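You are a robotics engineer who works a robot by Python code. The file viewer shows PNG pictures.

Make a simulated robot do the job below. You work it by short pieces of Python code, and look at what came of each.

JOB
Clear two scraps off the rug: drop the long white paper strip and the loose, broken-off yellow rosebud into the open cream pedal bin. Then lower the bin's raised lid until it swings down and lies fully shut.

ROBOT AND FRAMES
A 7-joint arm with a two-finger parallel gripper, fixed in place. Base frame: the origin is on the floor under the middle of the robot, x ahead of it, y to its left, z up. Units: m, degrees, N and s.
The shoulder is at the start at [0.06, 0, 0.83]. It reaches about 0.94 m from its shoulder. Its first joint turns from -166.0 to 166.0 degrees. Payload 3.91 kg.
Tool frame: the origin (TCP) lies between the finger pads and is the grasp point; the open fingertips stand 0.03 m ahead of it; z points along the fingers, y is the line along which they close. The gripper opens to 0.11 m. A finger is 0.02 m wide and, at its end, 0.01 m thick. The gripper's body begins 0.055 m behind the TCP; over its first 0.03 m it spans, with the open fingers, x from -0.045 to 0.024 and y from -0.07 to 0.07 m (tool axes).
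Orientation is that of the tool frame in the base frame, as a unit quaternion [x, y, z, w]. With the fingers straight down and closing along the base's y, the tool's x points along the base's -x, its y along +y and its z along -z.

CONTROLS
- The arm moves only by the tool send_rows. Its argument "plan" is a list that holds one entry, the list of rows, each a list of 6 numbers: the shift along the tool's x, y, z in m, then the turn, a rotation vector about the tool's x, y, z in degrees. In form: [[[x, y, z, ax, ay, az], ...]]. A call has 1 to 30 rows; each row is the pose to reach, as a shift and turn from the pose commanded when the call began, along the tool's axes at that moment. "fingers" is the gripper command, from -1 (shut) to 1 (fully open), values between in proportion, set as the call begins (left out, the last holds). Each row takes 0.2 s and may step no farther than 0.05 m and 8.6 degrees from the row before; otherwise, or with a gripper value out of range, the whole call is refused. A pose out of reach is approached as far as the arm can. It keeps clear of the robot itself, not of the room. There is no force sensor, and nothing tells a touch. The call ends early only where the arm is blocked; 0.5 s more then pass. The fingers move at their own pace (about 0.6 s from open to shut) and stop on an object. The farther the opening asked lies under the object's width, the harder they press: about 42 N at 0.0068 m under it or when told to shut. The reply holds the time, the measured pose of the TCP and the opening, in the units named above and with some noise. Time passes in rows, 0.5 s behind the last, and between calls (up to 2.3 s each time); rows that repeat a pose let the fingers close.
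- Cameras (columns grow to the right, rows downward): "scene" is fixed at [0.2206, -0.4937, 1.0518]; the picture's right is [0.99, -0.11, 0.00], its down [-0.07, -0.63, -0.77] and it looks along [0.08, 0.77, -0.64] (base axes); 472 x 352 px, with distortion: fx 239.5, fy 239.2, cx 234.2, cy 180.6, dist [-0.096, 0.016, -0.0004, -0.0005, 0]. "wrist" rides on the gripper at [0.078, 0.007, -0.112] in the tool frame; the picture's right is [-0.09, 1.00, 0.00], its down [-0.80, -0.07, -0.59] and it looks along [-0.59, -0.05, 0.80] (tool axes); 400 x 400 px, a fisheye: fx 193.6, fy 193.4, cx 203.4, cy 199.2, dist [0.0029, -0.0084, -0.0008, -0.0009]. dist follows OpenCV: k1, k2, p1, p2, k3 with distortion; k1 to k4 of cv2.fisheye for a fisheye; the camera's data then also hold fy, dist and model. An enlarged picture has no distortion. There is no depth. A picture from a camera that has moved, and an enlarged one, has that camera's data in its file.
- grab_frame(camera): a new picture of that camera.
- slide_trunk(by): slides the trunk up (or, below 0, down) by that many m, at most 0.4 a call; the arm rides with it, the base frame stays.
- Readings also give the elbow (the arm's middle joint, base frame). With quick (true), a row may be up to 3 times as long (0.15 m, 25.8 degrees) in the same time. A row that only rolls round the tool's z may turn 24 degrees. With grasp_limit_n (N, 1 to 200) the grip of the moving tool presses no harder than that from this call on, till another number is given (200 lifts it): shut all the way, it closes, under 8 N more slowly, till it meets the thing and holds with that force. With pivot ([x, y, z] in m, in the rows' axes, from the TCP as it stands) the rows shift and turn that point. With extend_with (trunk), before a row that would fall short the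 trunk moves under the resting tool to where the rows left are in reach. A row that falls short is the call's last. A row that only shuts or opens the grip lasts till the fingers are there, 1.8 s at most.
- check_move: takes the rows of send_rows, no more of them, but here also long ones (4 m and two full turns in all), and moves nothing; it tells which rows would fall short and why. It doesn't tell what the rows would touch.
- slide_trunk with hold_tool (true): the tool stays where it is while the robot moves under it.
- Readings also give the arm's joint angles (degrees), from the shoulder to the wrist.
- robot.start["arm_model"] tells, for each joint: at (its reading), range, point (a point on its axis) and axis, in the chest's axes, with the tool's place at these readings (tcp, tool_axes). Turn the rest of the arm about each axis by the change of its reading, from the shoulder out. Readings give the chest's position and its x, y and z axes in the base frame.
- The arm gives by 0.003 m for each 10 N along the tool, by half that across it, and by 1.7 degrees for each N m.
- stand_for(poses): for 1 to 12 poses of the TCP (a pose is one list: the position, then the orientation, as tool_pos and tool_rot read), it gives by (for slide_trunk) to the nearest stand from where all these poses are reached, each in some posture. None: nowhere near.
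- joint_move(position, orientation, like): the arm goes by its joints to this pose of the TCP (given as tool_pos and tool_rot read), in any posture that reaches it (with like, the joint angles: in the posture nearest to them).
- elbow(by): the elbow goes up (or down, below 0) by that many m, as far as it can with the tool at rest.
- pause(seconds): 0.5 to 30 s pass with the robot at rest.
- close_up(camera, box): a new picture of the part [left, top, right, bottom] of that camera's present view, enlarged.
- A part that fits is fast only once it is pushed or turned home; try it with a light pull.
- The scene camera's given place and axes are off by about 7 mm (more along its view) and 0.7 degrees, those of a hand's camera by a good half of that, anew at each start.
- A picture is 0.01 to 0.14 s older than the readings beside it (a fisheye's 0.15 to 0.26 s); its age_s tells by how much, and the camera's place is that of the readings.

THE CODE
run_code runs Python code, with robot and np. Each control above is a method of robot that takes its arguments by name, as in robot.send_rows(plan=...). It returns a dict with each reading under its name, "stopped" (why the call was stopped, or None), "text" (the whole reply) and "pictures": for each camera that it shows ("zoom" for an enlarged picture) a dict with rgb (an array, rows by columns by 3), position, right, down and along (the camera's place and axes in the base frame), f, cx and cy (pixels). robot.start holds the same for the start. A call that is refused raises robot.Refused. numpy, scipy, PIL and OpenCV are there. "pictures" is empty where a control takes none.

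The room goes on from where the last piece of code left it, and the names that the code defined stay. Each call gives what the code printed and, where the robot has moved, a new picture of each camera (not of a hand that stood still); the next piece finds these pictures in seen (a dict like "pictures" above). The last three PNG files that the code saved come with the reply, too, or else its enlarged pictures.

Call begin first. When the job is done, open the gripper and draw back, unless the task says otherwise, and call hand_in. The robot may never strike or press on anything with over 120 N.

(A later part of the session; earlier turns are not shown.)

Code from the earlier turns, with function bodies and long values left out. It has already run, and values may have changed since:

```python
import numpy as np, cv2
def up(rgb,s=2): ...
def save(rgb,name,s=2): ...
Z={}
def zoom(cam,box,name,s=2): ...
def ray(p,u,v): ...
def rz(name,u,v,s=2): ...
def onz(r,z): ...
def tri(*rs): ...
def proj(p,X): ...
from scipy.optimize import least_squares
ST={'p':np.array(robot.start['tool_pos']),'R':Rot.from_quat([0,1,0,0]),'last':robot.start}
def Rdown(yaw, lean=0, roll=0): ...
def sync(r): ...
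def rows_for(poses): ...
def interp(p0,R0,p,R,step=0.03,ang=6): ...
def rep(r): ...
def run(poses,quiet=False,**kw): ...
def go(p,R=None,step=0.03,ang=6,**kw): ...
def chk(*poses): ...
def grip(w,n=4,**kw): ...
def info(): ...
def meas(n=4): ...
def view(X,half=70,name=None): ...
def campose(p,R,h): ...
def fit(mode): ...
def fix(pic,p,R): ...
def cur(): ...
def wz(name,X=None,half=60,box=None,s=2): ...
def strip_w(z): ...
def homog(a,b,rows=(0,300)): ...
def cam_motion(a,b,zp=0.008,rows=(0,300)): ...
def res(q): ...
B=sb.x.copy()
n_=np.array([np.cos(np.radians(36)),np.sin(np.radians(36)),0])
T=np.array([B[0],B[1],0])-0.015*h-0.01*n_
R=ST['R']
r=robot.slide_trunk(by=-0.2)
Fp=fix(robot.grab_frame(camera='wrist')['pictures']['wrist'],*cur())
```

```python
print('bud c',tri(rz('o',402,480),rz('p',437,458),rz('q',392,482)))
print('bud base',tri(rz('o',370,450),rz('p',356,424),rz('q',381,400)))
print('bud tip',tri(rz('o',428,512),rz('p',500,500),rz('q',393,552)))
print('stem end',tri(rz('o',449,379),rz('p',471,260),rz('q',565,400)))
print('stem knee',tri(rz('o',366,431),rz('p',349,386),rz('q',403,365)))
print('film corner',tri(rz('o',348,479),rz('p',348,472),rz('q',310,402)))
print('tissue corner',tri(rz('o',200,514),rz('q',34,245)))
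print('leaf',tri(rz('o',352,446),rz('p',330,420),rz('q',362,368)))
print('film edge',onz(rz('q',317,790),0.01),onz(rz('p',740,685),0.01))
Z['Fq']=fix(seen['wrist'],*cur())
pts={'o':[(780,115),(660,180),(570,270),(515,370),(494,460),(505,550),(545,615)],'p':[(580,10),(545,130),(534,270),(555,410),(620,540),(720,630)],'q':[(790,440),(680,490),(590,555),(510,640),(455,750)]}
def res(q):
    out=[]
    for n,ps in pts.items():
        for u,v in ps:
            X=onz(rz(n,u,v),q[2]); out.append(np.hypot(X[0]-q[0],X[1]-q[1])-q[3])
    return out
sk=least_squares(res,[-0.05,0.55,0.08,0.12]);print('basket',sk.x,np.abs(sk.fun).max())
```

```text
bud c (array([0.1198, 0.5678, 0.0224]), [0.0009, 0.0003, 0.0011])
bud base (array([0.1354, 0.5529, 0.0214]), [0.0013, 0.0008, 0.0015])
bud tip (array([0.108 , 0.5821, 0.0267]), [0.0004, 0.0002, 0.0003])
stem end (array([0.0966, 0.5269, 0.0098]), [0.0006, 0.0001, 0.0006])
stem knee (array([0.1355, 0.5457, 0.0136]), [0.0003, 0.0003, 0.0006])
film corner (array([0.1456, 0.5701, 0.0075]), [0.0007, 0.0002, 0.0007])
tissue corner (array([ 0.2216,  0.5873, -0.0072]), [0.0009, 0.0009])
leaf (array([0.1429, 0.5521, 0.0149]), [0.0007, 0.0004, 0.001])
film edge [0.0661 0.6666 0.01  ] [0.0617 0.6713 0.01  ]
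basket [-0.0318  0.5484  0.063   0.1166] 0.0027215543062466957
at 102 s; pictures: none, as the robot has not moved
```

```python
print('dia',np.linalg.norm(onz(rz('q',341,485),0.0224)-onz(rz('q',443,485),0.0224)))
zq=Z['Fq']
for uv in [(130,120),(135,200),(100,170),(120,180),(155,180)]: print(uv,onz(ray(zq,*uv),0.01),onz(ray(zq,*uv),0.1))
bud=np.array([0.1198,0.5678,0.0224])
Rb=Rdown(135,14)
Pb=bud-Rb.apply([0,0,0.022])   # bud centre 8 mm above the tips
print(Pb,[ (Pb+Rb.apply([sx*.01,sy*.03,.03])) for sx in(1,-1) for sy in (1,-1)])
# finger clearance to basket rim
for zt in (0.03,0,-0.01,-0.02,-0.03):
    P=[Pb+Rb.apply([sx*.011,sy*(.022+0.016),zt]) for sx in(1,-1) for sy in (1,-1)]
    print(zt,[ (round(np.hypot(p[0]-sk.x[0],p[1]-sk.x[1])-sk.x[3],3),round(p[2],3)) for p in P])
chk((Pb+[0,0,0.08],Rb),(Pb,Rb))
go(Pb-Rb.apply([0,0,0.075]),Rb,step=0.02,fingers=0.044/0.055-1);info()
z=wz('r',box=[130,110,280,260])
print(proj(z,bud)*2)
zoom('scene',[170,150,260,220],'l')
```

```text
dia 0.02618908629737573
(130, 120) [0.282  0.5968 0.01  ] [0.2663 0.5597 0.1   ]
(135, 200) [0.182  0.7508 0.01  ] [0.1927 0.673  0.1   ]
(100, 170) [0.2864 0.7327 0.01  ] [0.2696 0.6597 0.1   ]
(120, 180) [0.2355 0.7252 0.01  ] [0.2321 0.6542 0.1   ]
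(155, 180) [0.1727 0.6751 0.01  ] [0.1859 0.6173 0.1   ]
[0.1236 0.564  0.0437] [array([0.1041, 0.5411, 0.0122]), array([0.1465, 0.5835, 0.0122]), array([0.0904, 0.5548, 0.0171]), array([0.1328, 0.5972, 0.0171])]
0.03 [(np.float64(0.015), np.float64(0.012)), (np.float64(0.072), np.float64(0.012)), (np.float64(-0.001), np.float64(0.017)), (np.float64(0.062), np.float64(0.017))]
0 [(np.float64(0.021), np.float64(0.041)), (np.float64(0.076), np.float64(0.041)), (np.float64(0.004), np.float64(0.046)), (np.float64(0.065), np.float64(0.046))]
-0.01 [(np.float64(0.023), np.float64(0.051)), (np.float64(0.078), np.float64(0.051)), (np.float64(0.006), np.float64(0.056)), (np.float64(0.066), np.float64(0.056))]
-0.02 [(np.float64(0.025), np.float64(0.06)), (np.float64(0.079), np.float64(0.06)), (np.float64(0.008), np.float64(0.066)), (np.float64(0.068), np.float64(0.066))]
-0.03 [(np.float64(0.027), np.float64(0.07)), (np.float64(0.081), np.float64(0.07)), (np.float64(0.01), np.float64(0.076)), (np.float64(0.069), np.float64(0.076))]
every row is in reach
t 103.5 pos [0.1347 0.5503 0.117 ] err [-0.0017 -0.0009  0.0005] rerr [ 0.16 -0.02 -0.03] w 0.0524 stop None
{'joint angles': [-59.2, 78.8, 26.0, 86.3, -47.6, 16.5, -25.6], 'elbow': [0.2395, 0.3318, 0.6004], 'trunk travel left (down, up)': [-0.005, 0.605]}
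[389.8832 252.1058]
l 4.97 times; it has an f, cx and cy of its own (351, 472, 3)
at 104 s; pictures: scene, wrist, r.png, l.png
```

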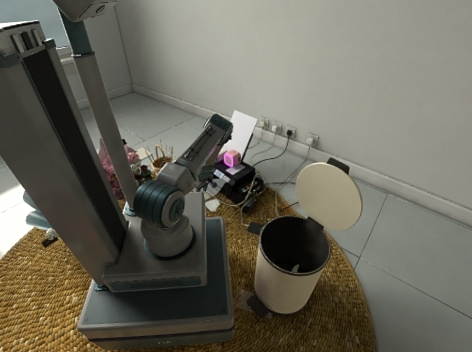

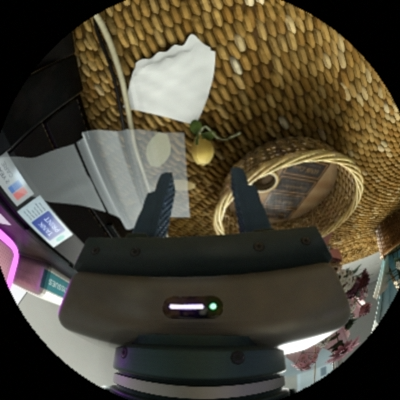

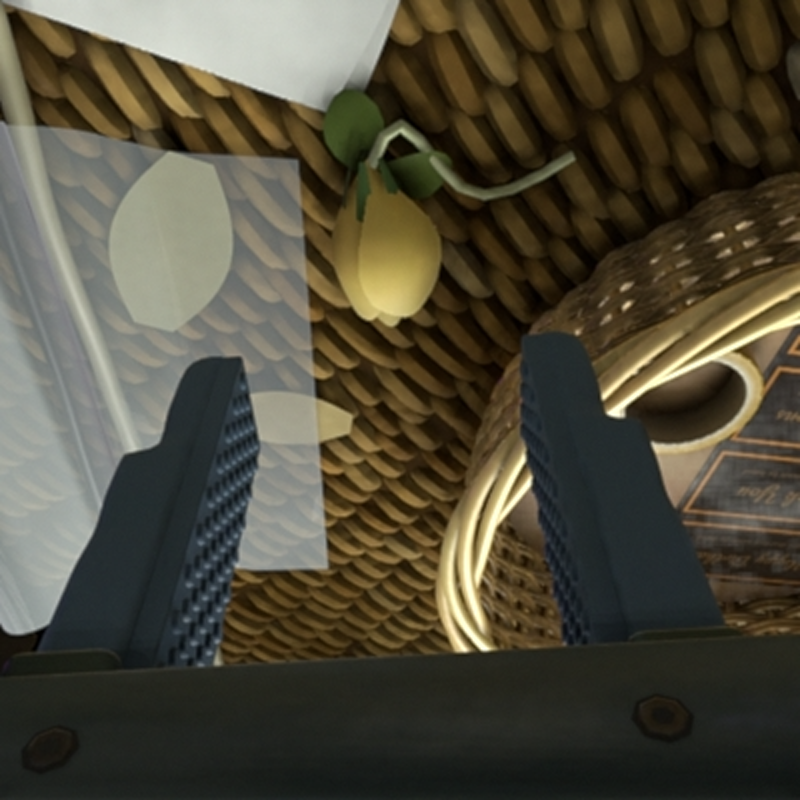

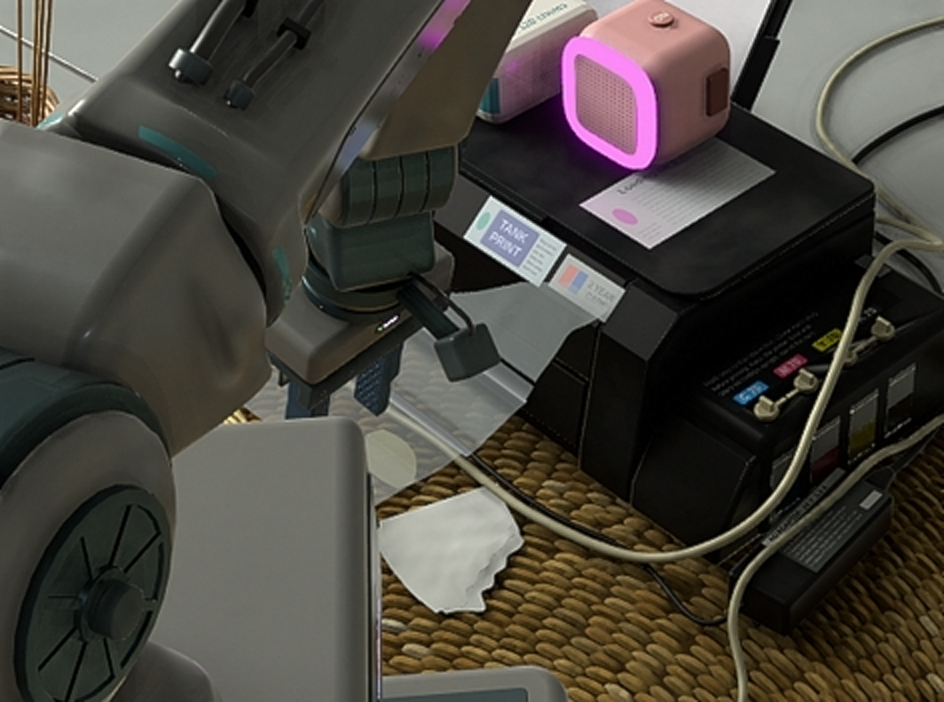

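```python
print(ST['last']['gripper_width'])
grip(0.043,n=4,grasp_limit_n=200)
print('bud c',tri(rz('o',402,480),rz('p',437,458),rz('q',392,482),rz('r',386,254)))
go(Pb-Rb.apply([0,0,0.03]),Rb,step=0.01)
z=wz('r',box=[130,110,280,260])
print(proj(z,bud)*2)
```

```text
0.0438
t 105.0 pos [0.1365 0.551  0.1167] err [ 0.0001 -0.0002  0.0002] rerr [-0.05  0.07 -0.01] w 0.0438 stop None
bud c (array([0.1199, 0.5682, 0.0221]), [0.0011, 0.0005, 0.001, 0.0008])
t 106.4 pos [0.1277 0.5605 0.0715] err [-0.001   0.0016 -0.0014] rerr [-0.05  0.07 -0.01] w 0.0438 stop None
[390.0137 337.5384]
at 107 s; pictures: scene, wrist, r.png
```

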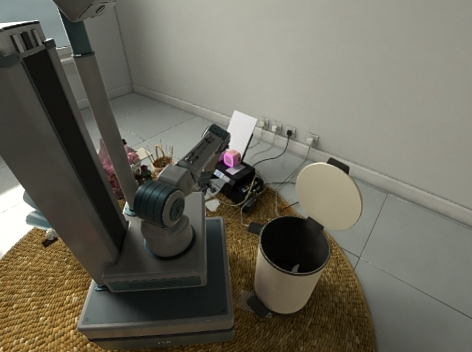

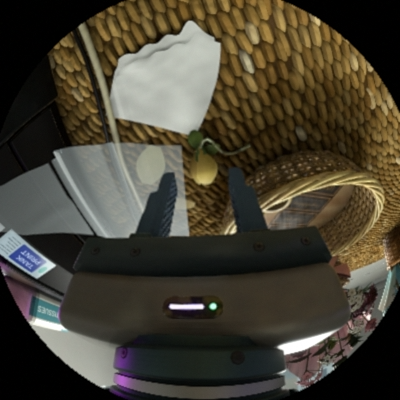

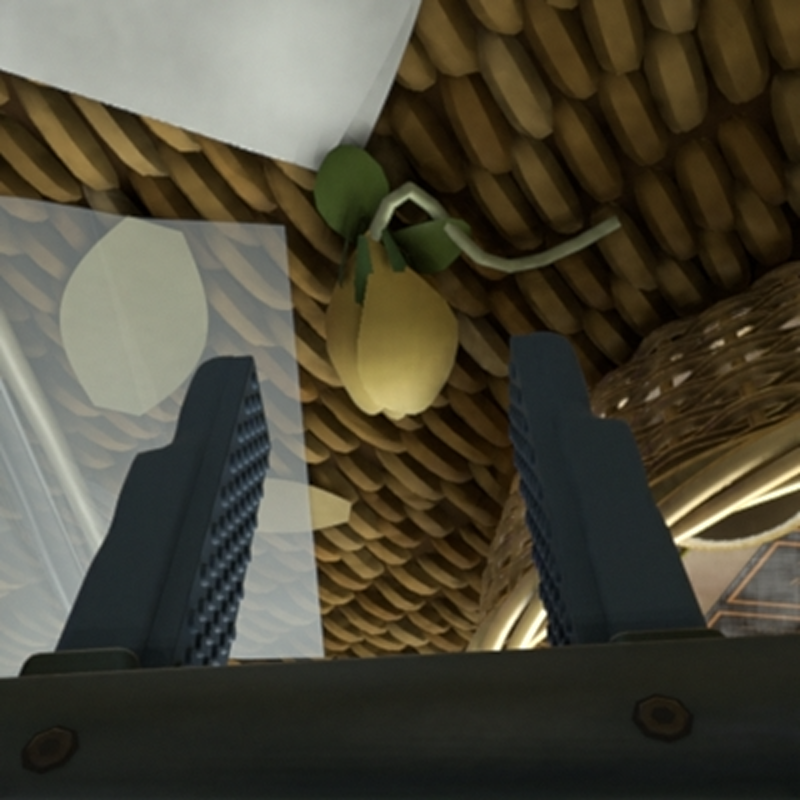

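```python
go(Pb+[0,0,0.0005],Rb,step=0.008)
z=wz('r0',box=[130,110,280,260])
grip(0,n=10,grasp_limit_n=6)
z=wz('r',box=[130,110,280,260]);print(ST['last']['gripper_width'])
```

```text
t 108.1 pos [0.1234 0.5644 0.0432] err [-0.0002  0.0004 -0.001 ] rerr [-0.05  0.07 -0.01] w 0.0438 stop None
t 112.9 pos [0.1233 0.5642 0.0429] err [-0.0003  0.0002 -0.0013] rerr [ 0.05  0.03 -0.02] w 0.0161 stop None
0.016
at 113 s; pictures: scene, wrist, r0.png, r.png
```

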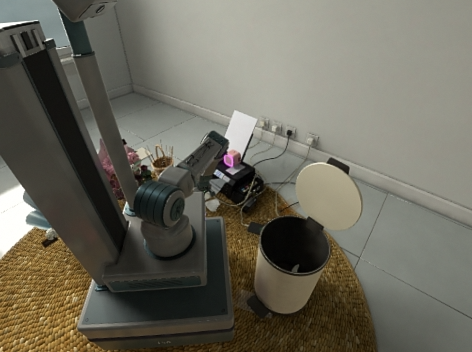

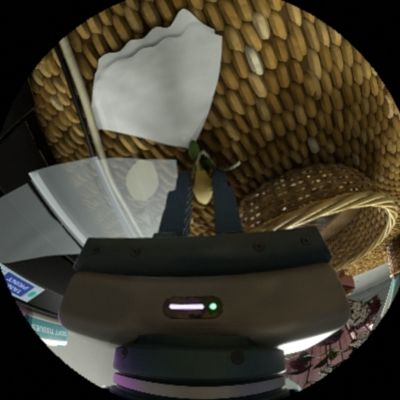

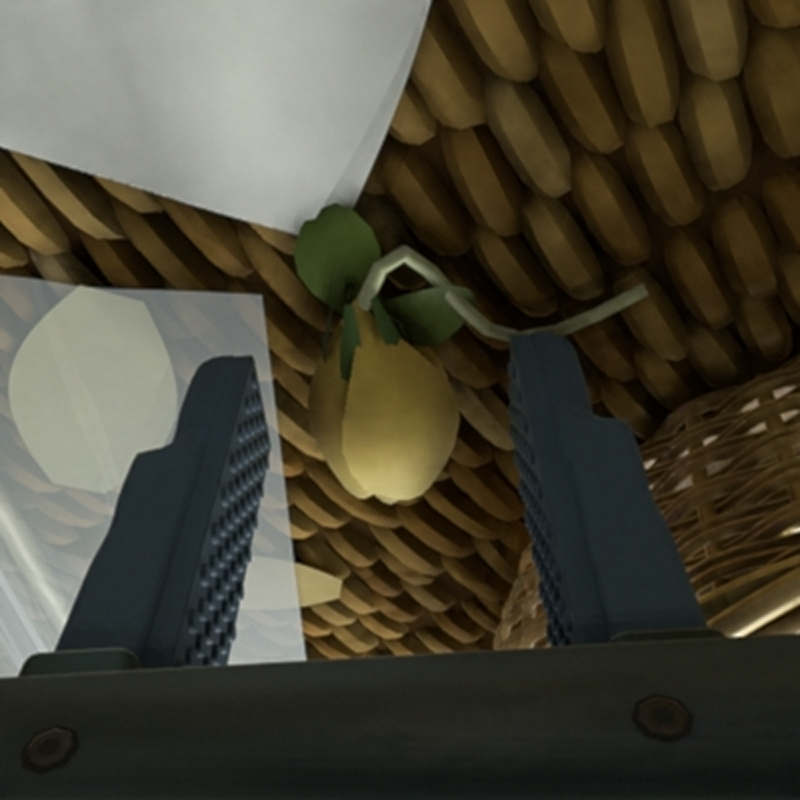

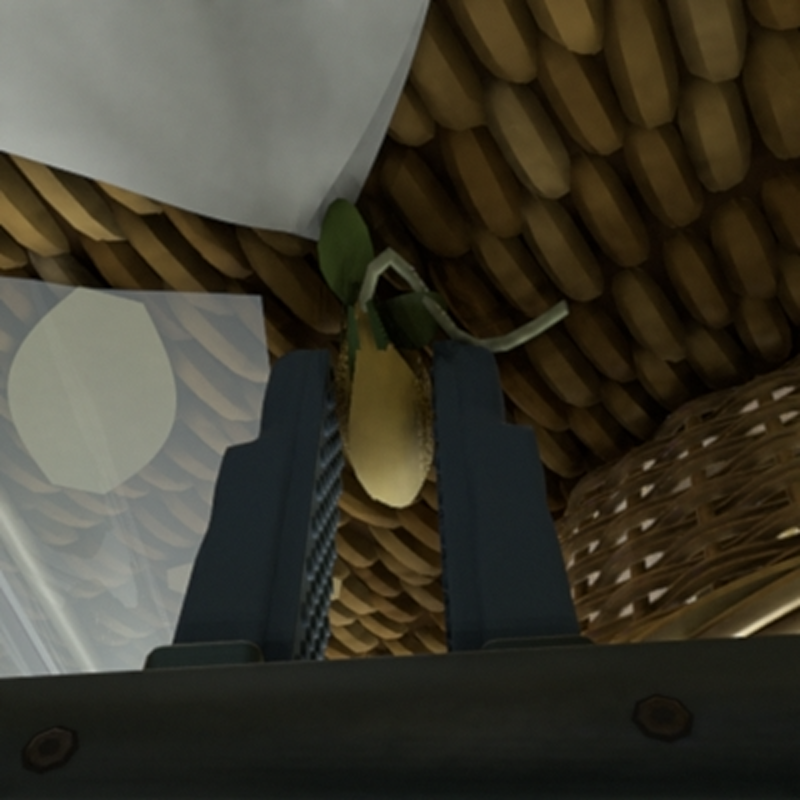

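```python
go(Pb-Rb.apply([0,0,0.04]),Rb,step=0.006)
z=wz('r0',box=[100,60,300,260])
go([0.15,0.52,0.22],Rb,step=0.015)
z=wz('r',box=[100,60,300,260]);print(ST['last']['gripper_width'])
```

```text
t 115.3 pos [0.1314 0.5584 0.082 ] err [ 0.001   0.0012 -0.0006] rerr [ 0.05  0.03 -0.02] w 0.016 stop None
t 118.2 pos [0.1484 0.5209 0.2195] err [-0.0016  0.0009 -0.0005] rerr [ 0.05  0.03 -0.02] w 0.0161 stop None
0.016
at 119 s; pictures: scene, wrist, r0.png, r.png
```

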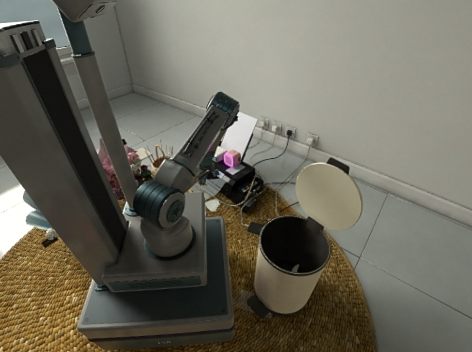

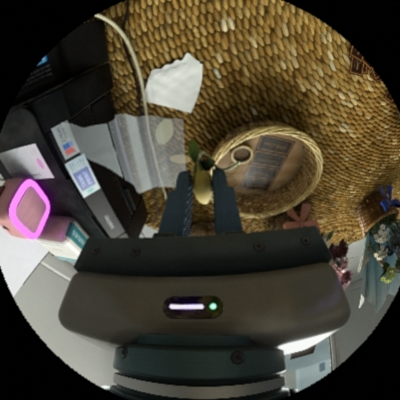

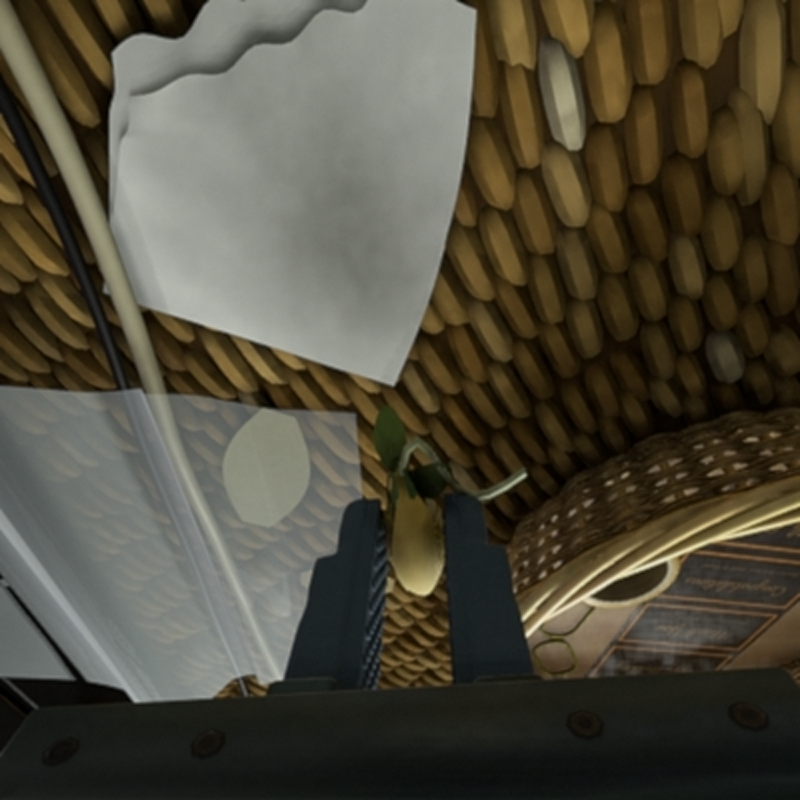

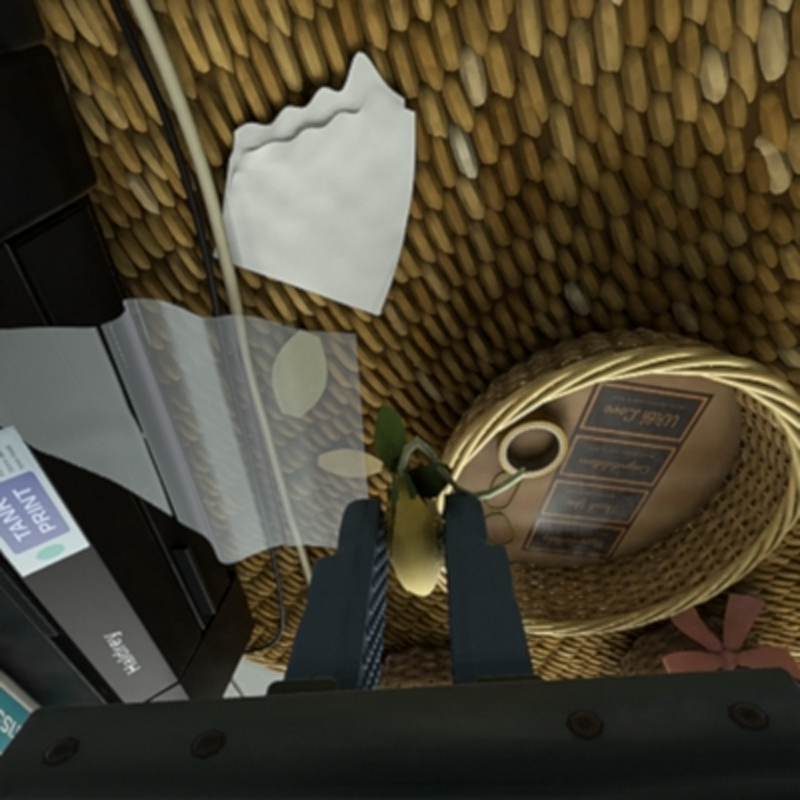

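```python
go([0.17,0.48,0.36],Rdown(126,0),step=0.02)
R=ST['R'];r=robot.slide_trunk(by=0.2);sync(r);ST['R']=R
go([0.35,0.25,0.56],step=0.025)
go([0.42,0.02,0.54],step=0.025)
T2=np.array([B[0],B[1],0])-0.015*n_
go(T2+[0,0,0.47],Rdown(126,-10),step=0.02)
go(T2+[0,0,0.36],step=0.015);info()
z=wz('n',box=[100,60,300,260]);print(ST['last']['gripper_width'])
zoom('scene',[245,150,365,290],'l')
```

```text
t 120.8 pos [0.1701 0.4799 0.3596] err [ 0.0001 -0.0001 -0.0004] rerr [-0.05 -0.1  -0.16] w 0.0161 stop None
t 126.7 pos [0.3513 0.2495 0.5599] err [ 0.0013 -0.0005 -0.0001] rerr [ 0.   -0.   -0.16] w 0.016 stop None
t 129.1 pos [0.4216 0.0187 0.5389] err [ 0.0016 -0.0013 -0.0011] rerr [-0.05 -0.1  -0.16] w 0.016 stop None
t 130.6 pos [ 0.4648 -0.0243  0.4696] err [ 0.0005  0.     -0.0004] rerr [ 0.05 -0.08 -0.2 ] w 0.016 stop None
t 132.7 pos [ 0.4662 -0.0253  0.3596] err [ 0.0019 -0.001  -0.0004] rerr [ 0.05 -0.08 -0.2 ] w 0.016 stop None
{'joint angles': [-23.4, 66.6, -24.2, 118.8, -60.4, -14.7, -51.7], 'elbow': [0.4007, 0.1333, 0.8776], 'trunk travel left (down, up)': [-0.205, 0.405]}
0.016
l 2.39 times; it has an f, cx and cy of its own (351, 472, 3)
at 133 s; pictures: scene, wrist, n.png, l.png
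```

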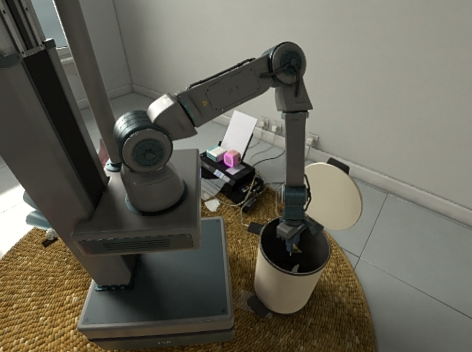

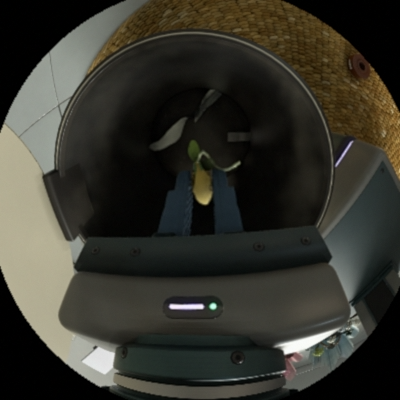

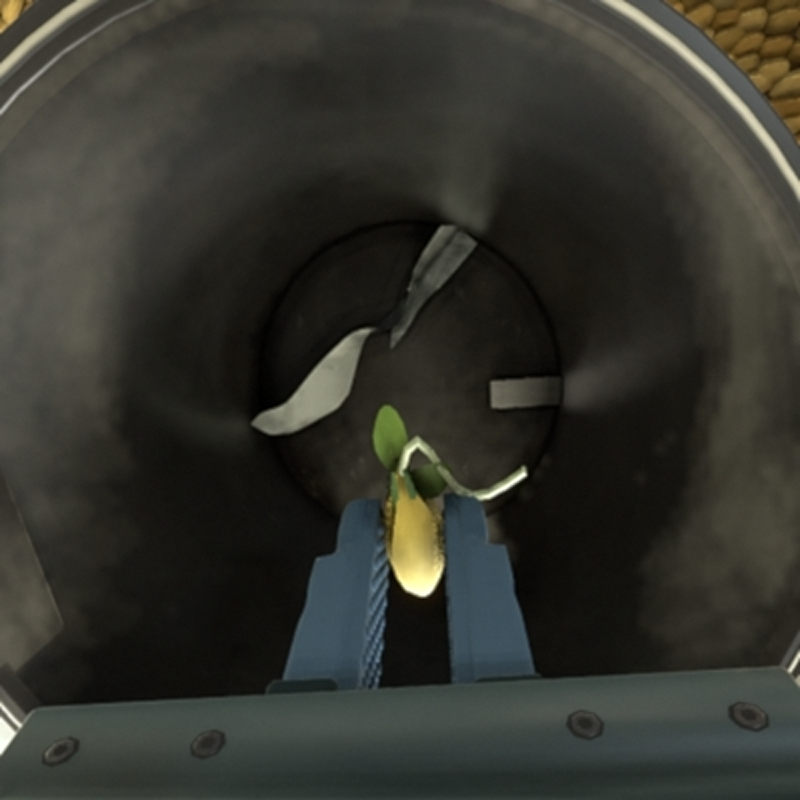

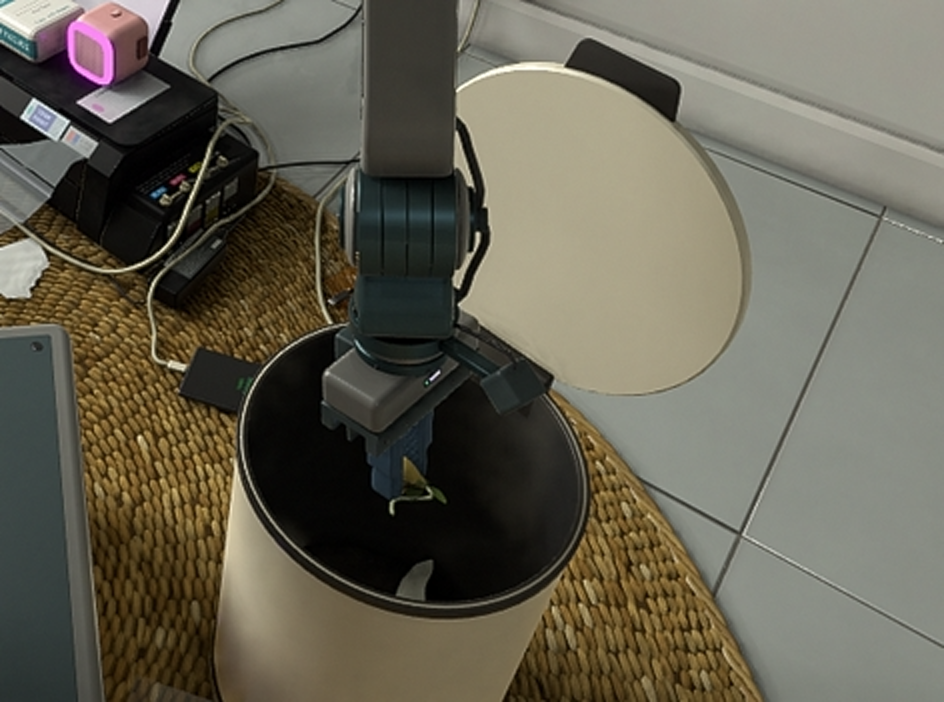

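```python
grip(0.085,n=8,grasp_limit_n=200)
z=wz('n',box=[130,70,280,220]);print(ST['last']['gripper_width'])
```

```text
t 135.3 pos [ 0.4662 -0.0251  0.3597] err [ 0.0019 -0.0008 -0.0003] rerr [ 0.05 -0.08 -0.2 ] w 0.0855 stop None
0.0855
at 136 s; pictures: scene, wrist, n.png
```

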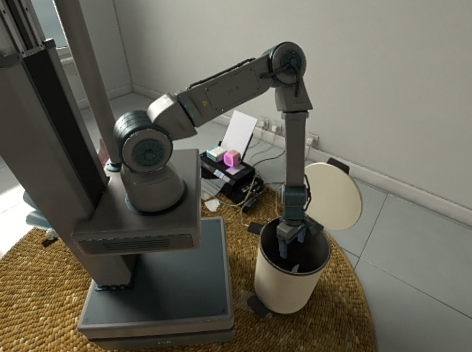

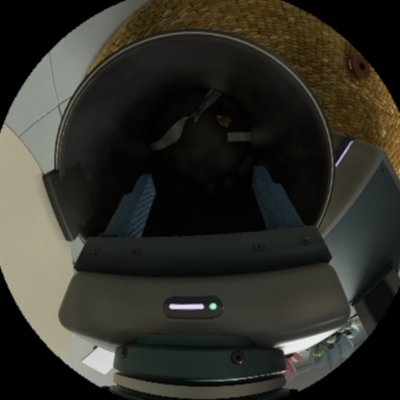

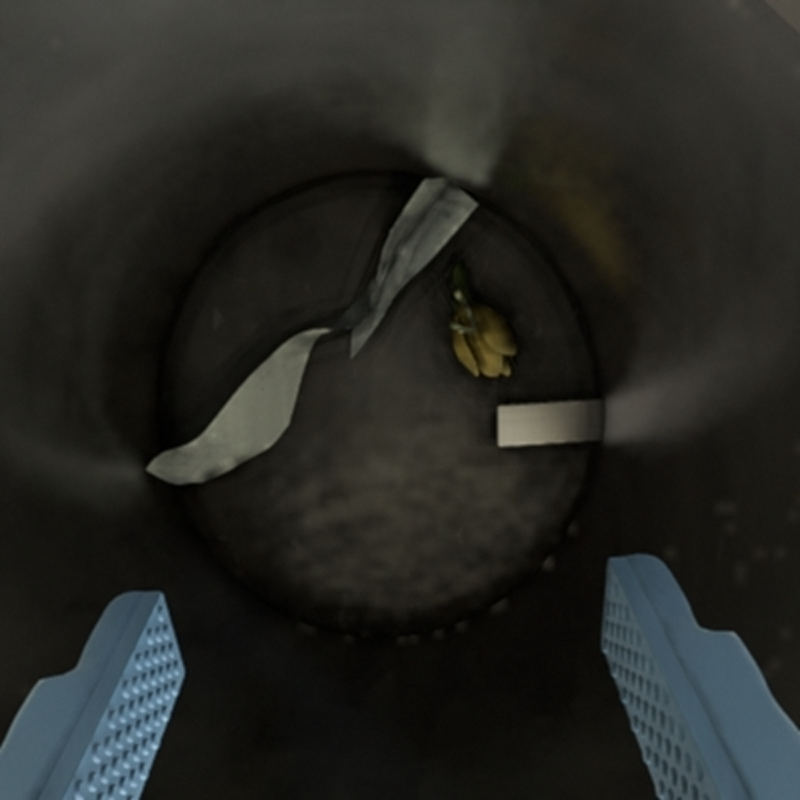

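```python
go(T2+[0,0,0.47],Rdown(126,0),step=0.02)
go([0.43,-0.04,0.72],Rdown(126,0),step=0.03);info()
go([0.50,0.0,0.74],Rdown(36.7,0),step=0.03);info()
z=wz('s',X=[0.595,0.066,0.56],half=65)
go([0.60,0.04,0.74],Rdown(126.7,0),step=0.03);info()
z=wz('t',X=[0.595,0.066,0.56],half=75)
```

```text
t 137.5 pos [ 0.4639 -0.0243  0.4708] err [-0.0004  0.      0.0008] rerr [ 0.15 -0.21 -0.  ] w 0.0855 stop None
t 139.8 pos [ 0.4307 -0.0381  0.7211] err [0.0007 0.0019 0.0011] rerr [ 0.1  -0.31 -0.  ] w 0.0855 stop None
{'joint angles': [63.0, 16.7, 64.4, 125.3, -20.0, 48.9, -112.2], 'elbow': [0.1464, -0.0954, 1.1182], 'trunk travel left (down, up)': [-0.205, 0.405]}
t 143.1 pos [ 0.5021 -0.0003  0.7377] err [ 0.0021 -0.0003 -0.0023] rerr [-0.14  0.07  0.02] w 0.0855 stop None
{'joint angles': [34.3, 19.9, 41.4, 111.2, -16.1, 54.8, -21.8], 'elbow': [0.2022, -0.0667, 1.1068], 'trunk travel left (down, up)': [-0.205, 0.405]}
t 147.0 pos [0.6013 0.0398 0.7389] err [ 0.0013 -0.0002 -0.0011] rerr [-0.05  0.15 -0.04] w 0.0855 stop None
{'joint angles': [32.1, 40.9, 56.1, 89.6, -35.6, 69.0, -95.9], 'elbow': [0.3023, -0.1122, 1.0307], 'trunk travel left (down, up)': [-0.205, 0.405]}
at 148 s; pictures: scene, wrist, s.png, t.png
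```

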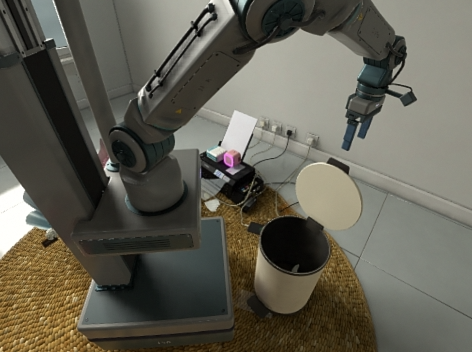

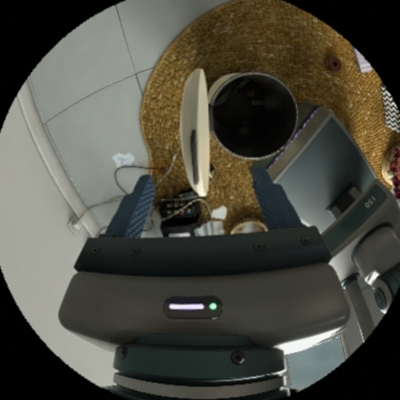

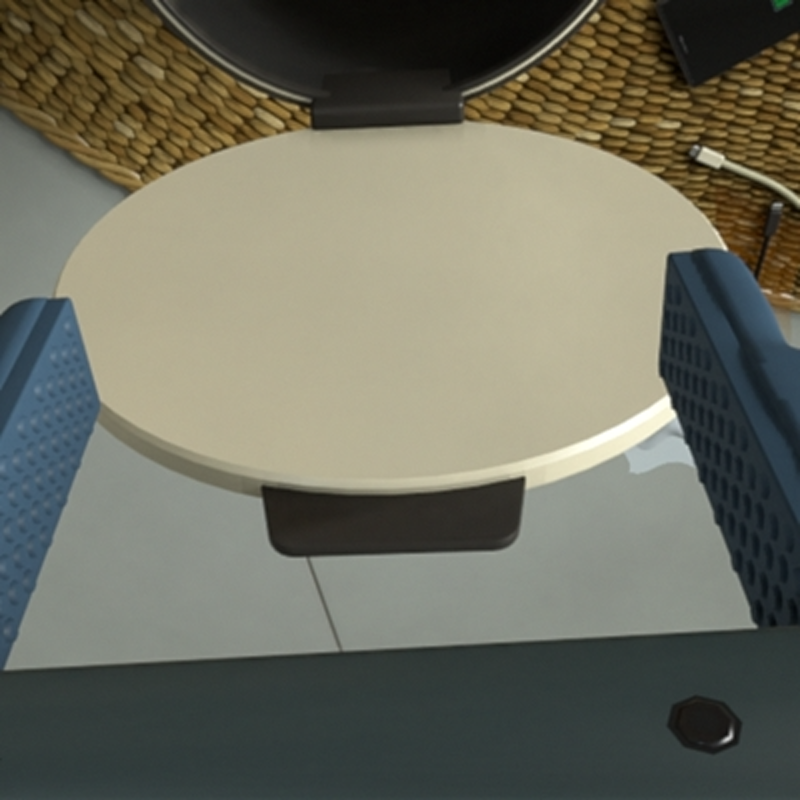

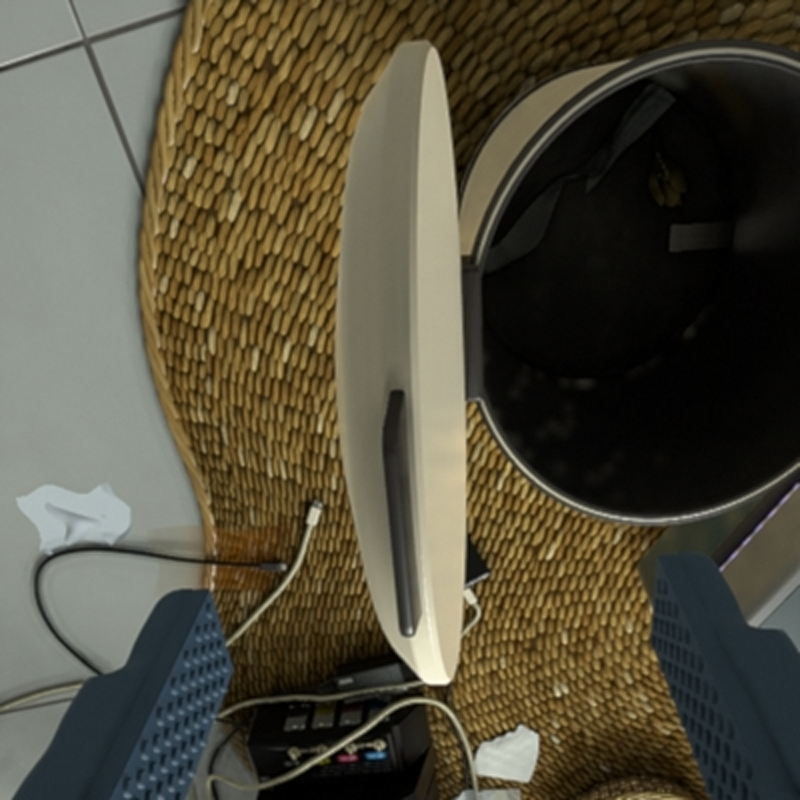

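```python
a=tri(rz('s',263,487),rz('t',402,392));print('tab root R',a)
b=tri(rz('s',285,553),rz('t',393,445));print('tab top R',b)
c=tri(rz('s',503,546),rz('t',412,630));print('tab top L',c)
hR=tri(rz('s',313,115),rz('t',470,258),rz('e',430,552));hL=tri(rz('s',464,108),rz('t',473,400),rz('e',494,492));print(hR,hL)
Hc=(hR[0]+hL[0])/2;ax=hL[0]-hR[0];print(Hc,np.degrees(np.arctan2(ax[1],ax[0])))
print('tab dir',np.degrees(np.arctan2(*(c[0]-b[0])[[1,0]])))
n_=np.array([np.cos(np.radians(36.7)),np.sin(np.radians(36.7)),0]);h=np.array([-n_[1],n_[0],0])
for X in (a[0],b[0],c[0]): d=X-Hc;print(d@n_,d@h,d[2])
print('bin c',(np.array([B[0],B[1],B[2]])-Hc)@n_,(np.array([B[0],B[1],B[2]])-Hc)@h)
```

```text
tab root R (array([0.6169, 0.0337, 0.6003]), [0.0011, 0.0011])
tab top R (array([0.6146, 0.0412, 0.6262]), [0.0004, 0.0004])
tab top L (array([0.58  , 0.0896, 0.6274]), [0.0003, 0.0003])
(array([0.5952, 0.0225, 0.3552]), [0.0004, 0.0026, 0.0024]) (array([0.5538, 0.0783, 0.3659]), [0.0012, 0.0013, 0.0008])
[0.5745 0.0504 0.3606] 126.60201800938127
tab dir 125.57036548998273
0.024029957788289487 -0.03872174974414224 0.23973557805061124
0.026691090267752224 -0.03134478196226749 0.2656270485981023
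0.02786384818892878 0.028130536839491533 0.26686596705830307
bin c -0.11802263934820413 0.0057741056789719185
at 148 s; pictures: none, as the robot has not moved
```

```python
yawL=36.3
n_=np.array([np.cos(np.radians(yawL)),np.sin(np.radians(yawL)),0]);h=np.array([-n_[1],n_[0],0]);ez=np.array([0,0,1.])
tabc=(b[0]+c[0])/2
Hp=Hc+h*((tabc-Hc)@h)+0.002*n_
d=tabc-Hp;th0=np.degrees(np.arctan2(d[2],-d@n_));print(th0,np.linalg.norm(d))
rad=0.2545
def lidpose(th):
    P=Hp+rad*(-np.cos(np.radians(th))*n_+np.sin(np.radians(th))*ez)
    R=Rdown(yawL,(th0-th)*0.33-3)
    return P-R.apply([0,0,0.0235]),R
p0,R0=lidpose(th0);print(p0)
go(p0+[0,0,0.05],R0,fingers=0.9);info()
chk(*[lidpose(t) for t in (th0,85,75,65,55,45,35,25,15,5)])
z=wz('s',box=[120,100,290,270])
zoom('scene',[290,100,390,230],'l')
```

```text
95.42566209790013 0.26744473653542616
[0.5973 0.0654 0.6374]
t 151.2 pos [0.6004 0.0646 0.6876] err [ 0.0031 -0.0008  0.0002] rerr [ 0.37  0.02 -0.05] w 0.1044 stop None
{'joint angles': [15.6, 38.2, 33.7, 91.0, -24.2, 60.9, -10.8], 'elbow': [0.3182, -0.048, 1.0389], 'trunk travel left (down, up)': [-0.205, 0.405]}
every row is in reach
l 2.56 times; it has an f, cx and cy of its own (351, 472, 3)
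at 152 s; pictures: scene, wrist, s.png, l.png
```

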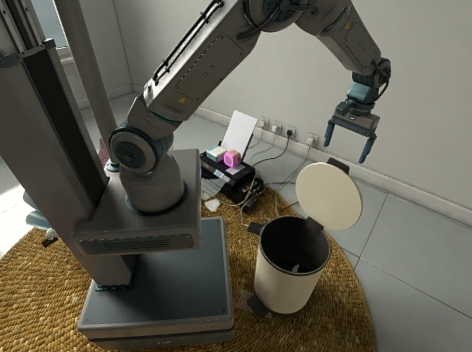

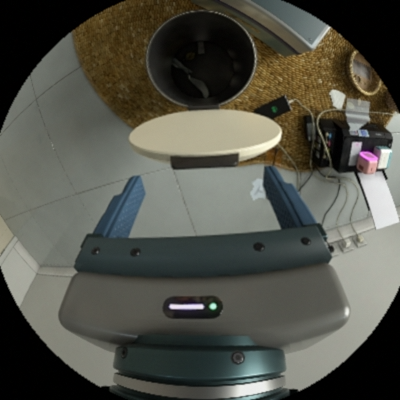

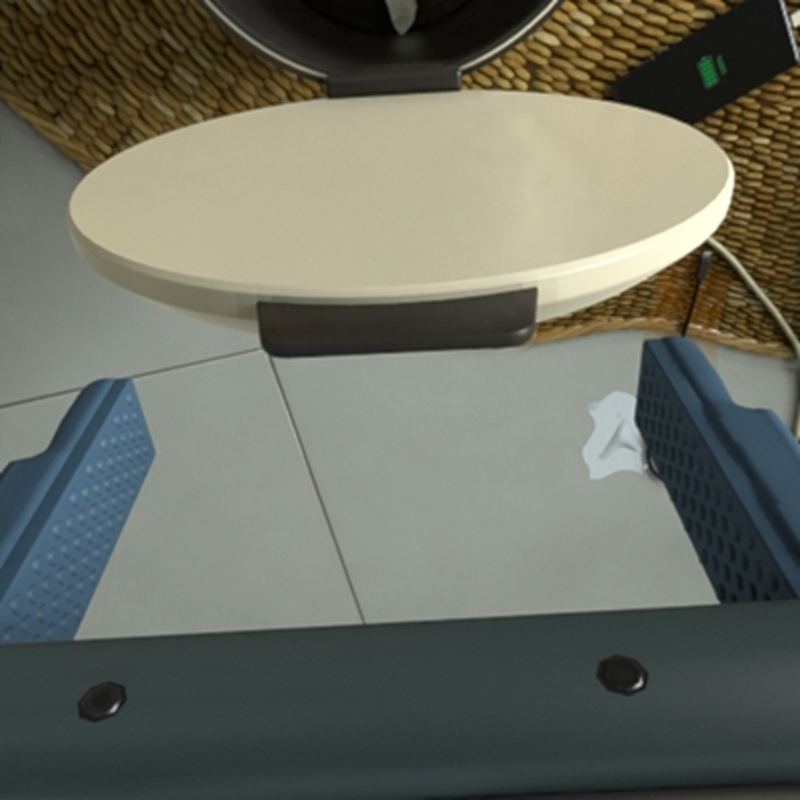

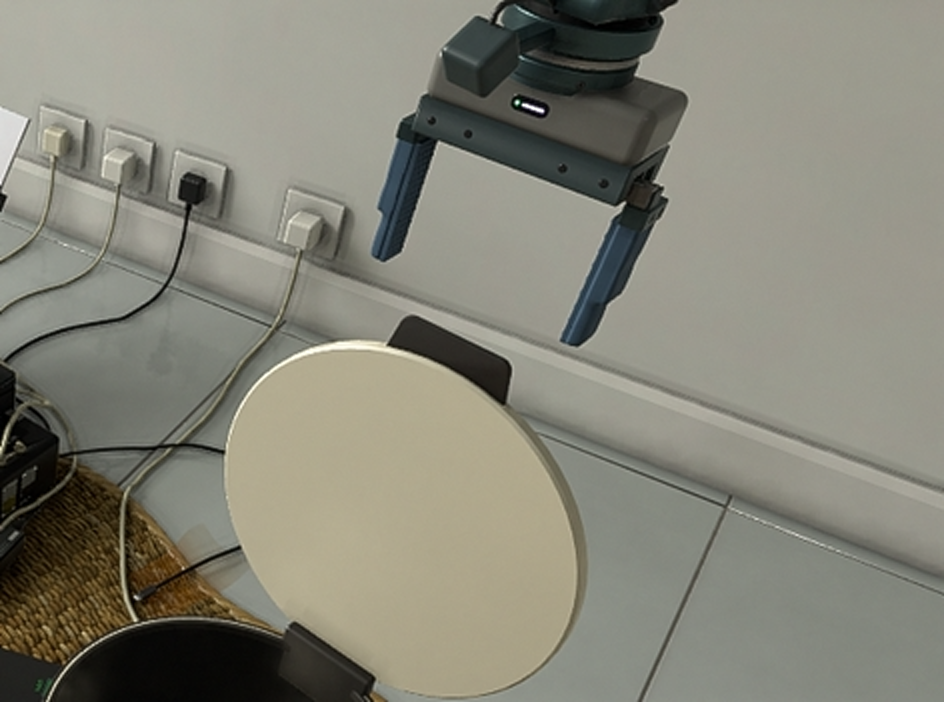

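```python
go(p0,R0,step=0.01)
z=wz('s2',box=[120,100,290,270])
p,R=cur()
for uv in [(258,301),(537,287)]:
    X=onz(rz('s',*uv),0.6003);print(X,R.inv().apply(X-p),proj(z,X)*2)
zoom('scene',[300,120,380,200],'l')
```

```text
t 153.0 pos [0.5987 0.0666 0.6366] err [ 0.0014  0.0012 -0.0008] rerr [ 0.19 -0.16 -0.05] w 0.1044 stop None
[0.6162 0.0323 0.6003] [ 0.0035 -0.0379  0.037 ] [216.9407 383.6711]
[0.5731 0.0951 0.6003] [0.0011 0.0382 0.037 ] [565.8192 367.5086]
l 4.20 times; it has an f, cx and cy of its own (351, 472, 3)
at 154 s; pictures: scene, wrist, s2.png, l.png
```

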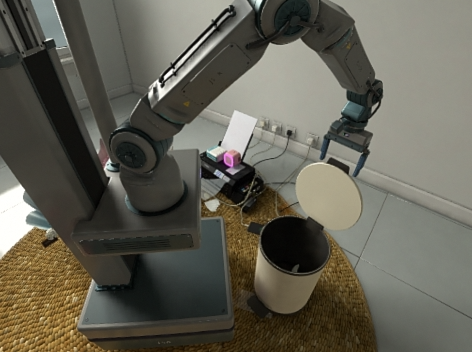

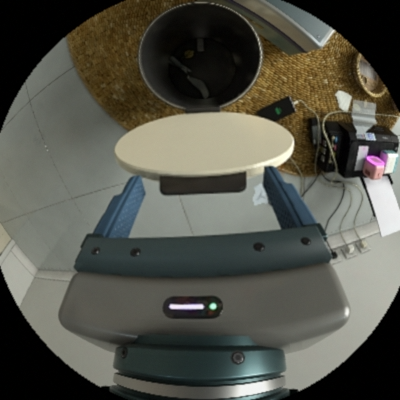

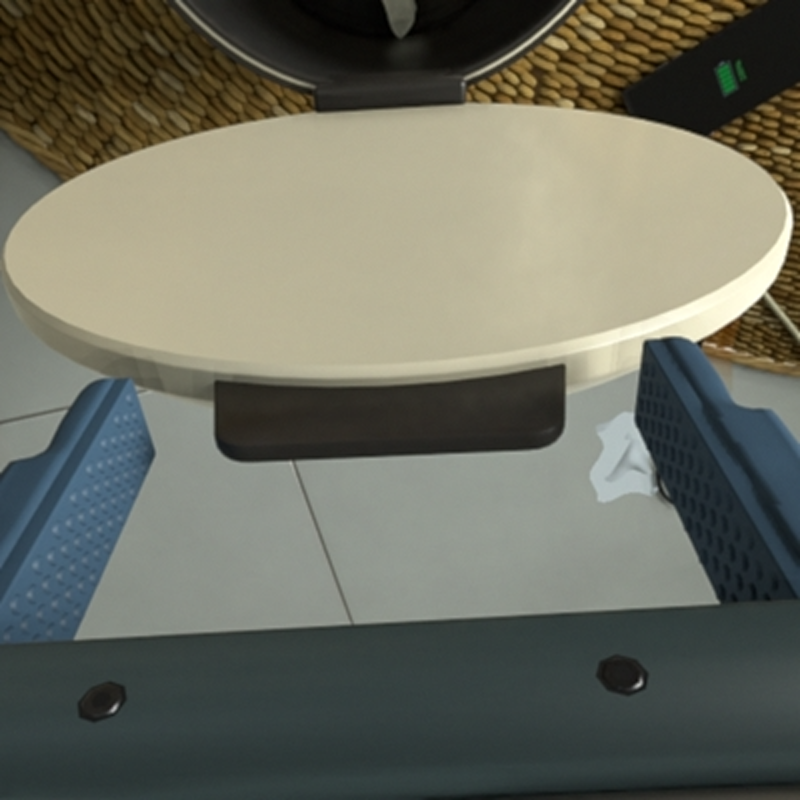

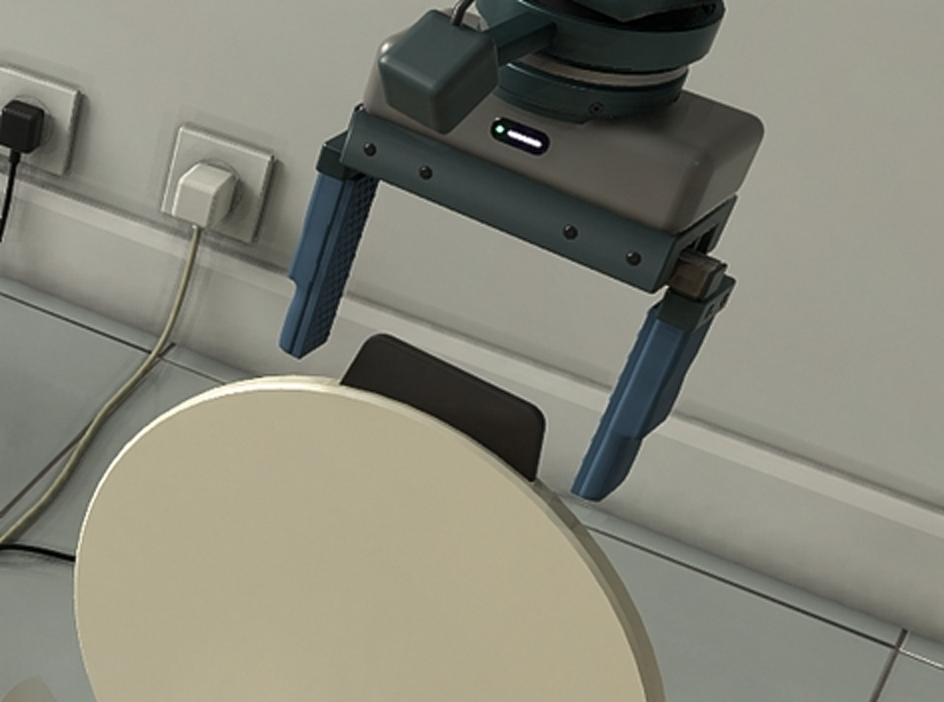

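```python
grip(0.084,n=3)
r=grip(0,n=8,grasp_limit_n=6)
z=wz('s2',box=[120,100,290,270])
w=ST['last']['gripper_width'];print(w)
if 0.068<w<0.08:
    run([lidpose(t) for t in np.linspace(th0,70,18)[1:]]);info()
    z=wz('s3',box=[120,100,290,270])
zoom('scene',[250,120,390,320],'l')
```

```text
t 154.5 pos [0.5988 0.0667 0.6368] err [ 0.0015  0.0013 -0.0006] rerr [ 0.19 -0.16 -0.05] w 0.084 stop None
t 157.1 pos [0.598  0.0669 0.6381] err [0.0007 0.0015 0.0007] rerr [ 0.16 -0.05 -0.05] w 0.075 stop None
0.075
t 161.6 pos [0.5056 0.0006 0.6217] err [ 0.0006  0.003  -0.0014] rerr [0.16 0.37 0.11] w 0.0751 stop None
{'joint angles': [29.7, 30.1, 34.0, 119.2, -23.8, 33.4, -16.7], 'elbow': [0.2596, -0.0863, 1.0716], 'trunk travel left (down, up)': [-0.205, 0.405]}
l 1.64 times; it has an f, cx and cy of its own (351, 472, 3)
at 162 s; pictures: scene, wrist, s2.png, s3.png, l.png
```

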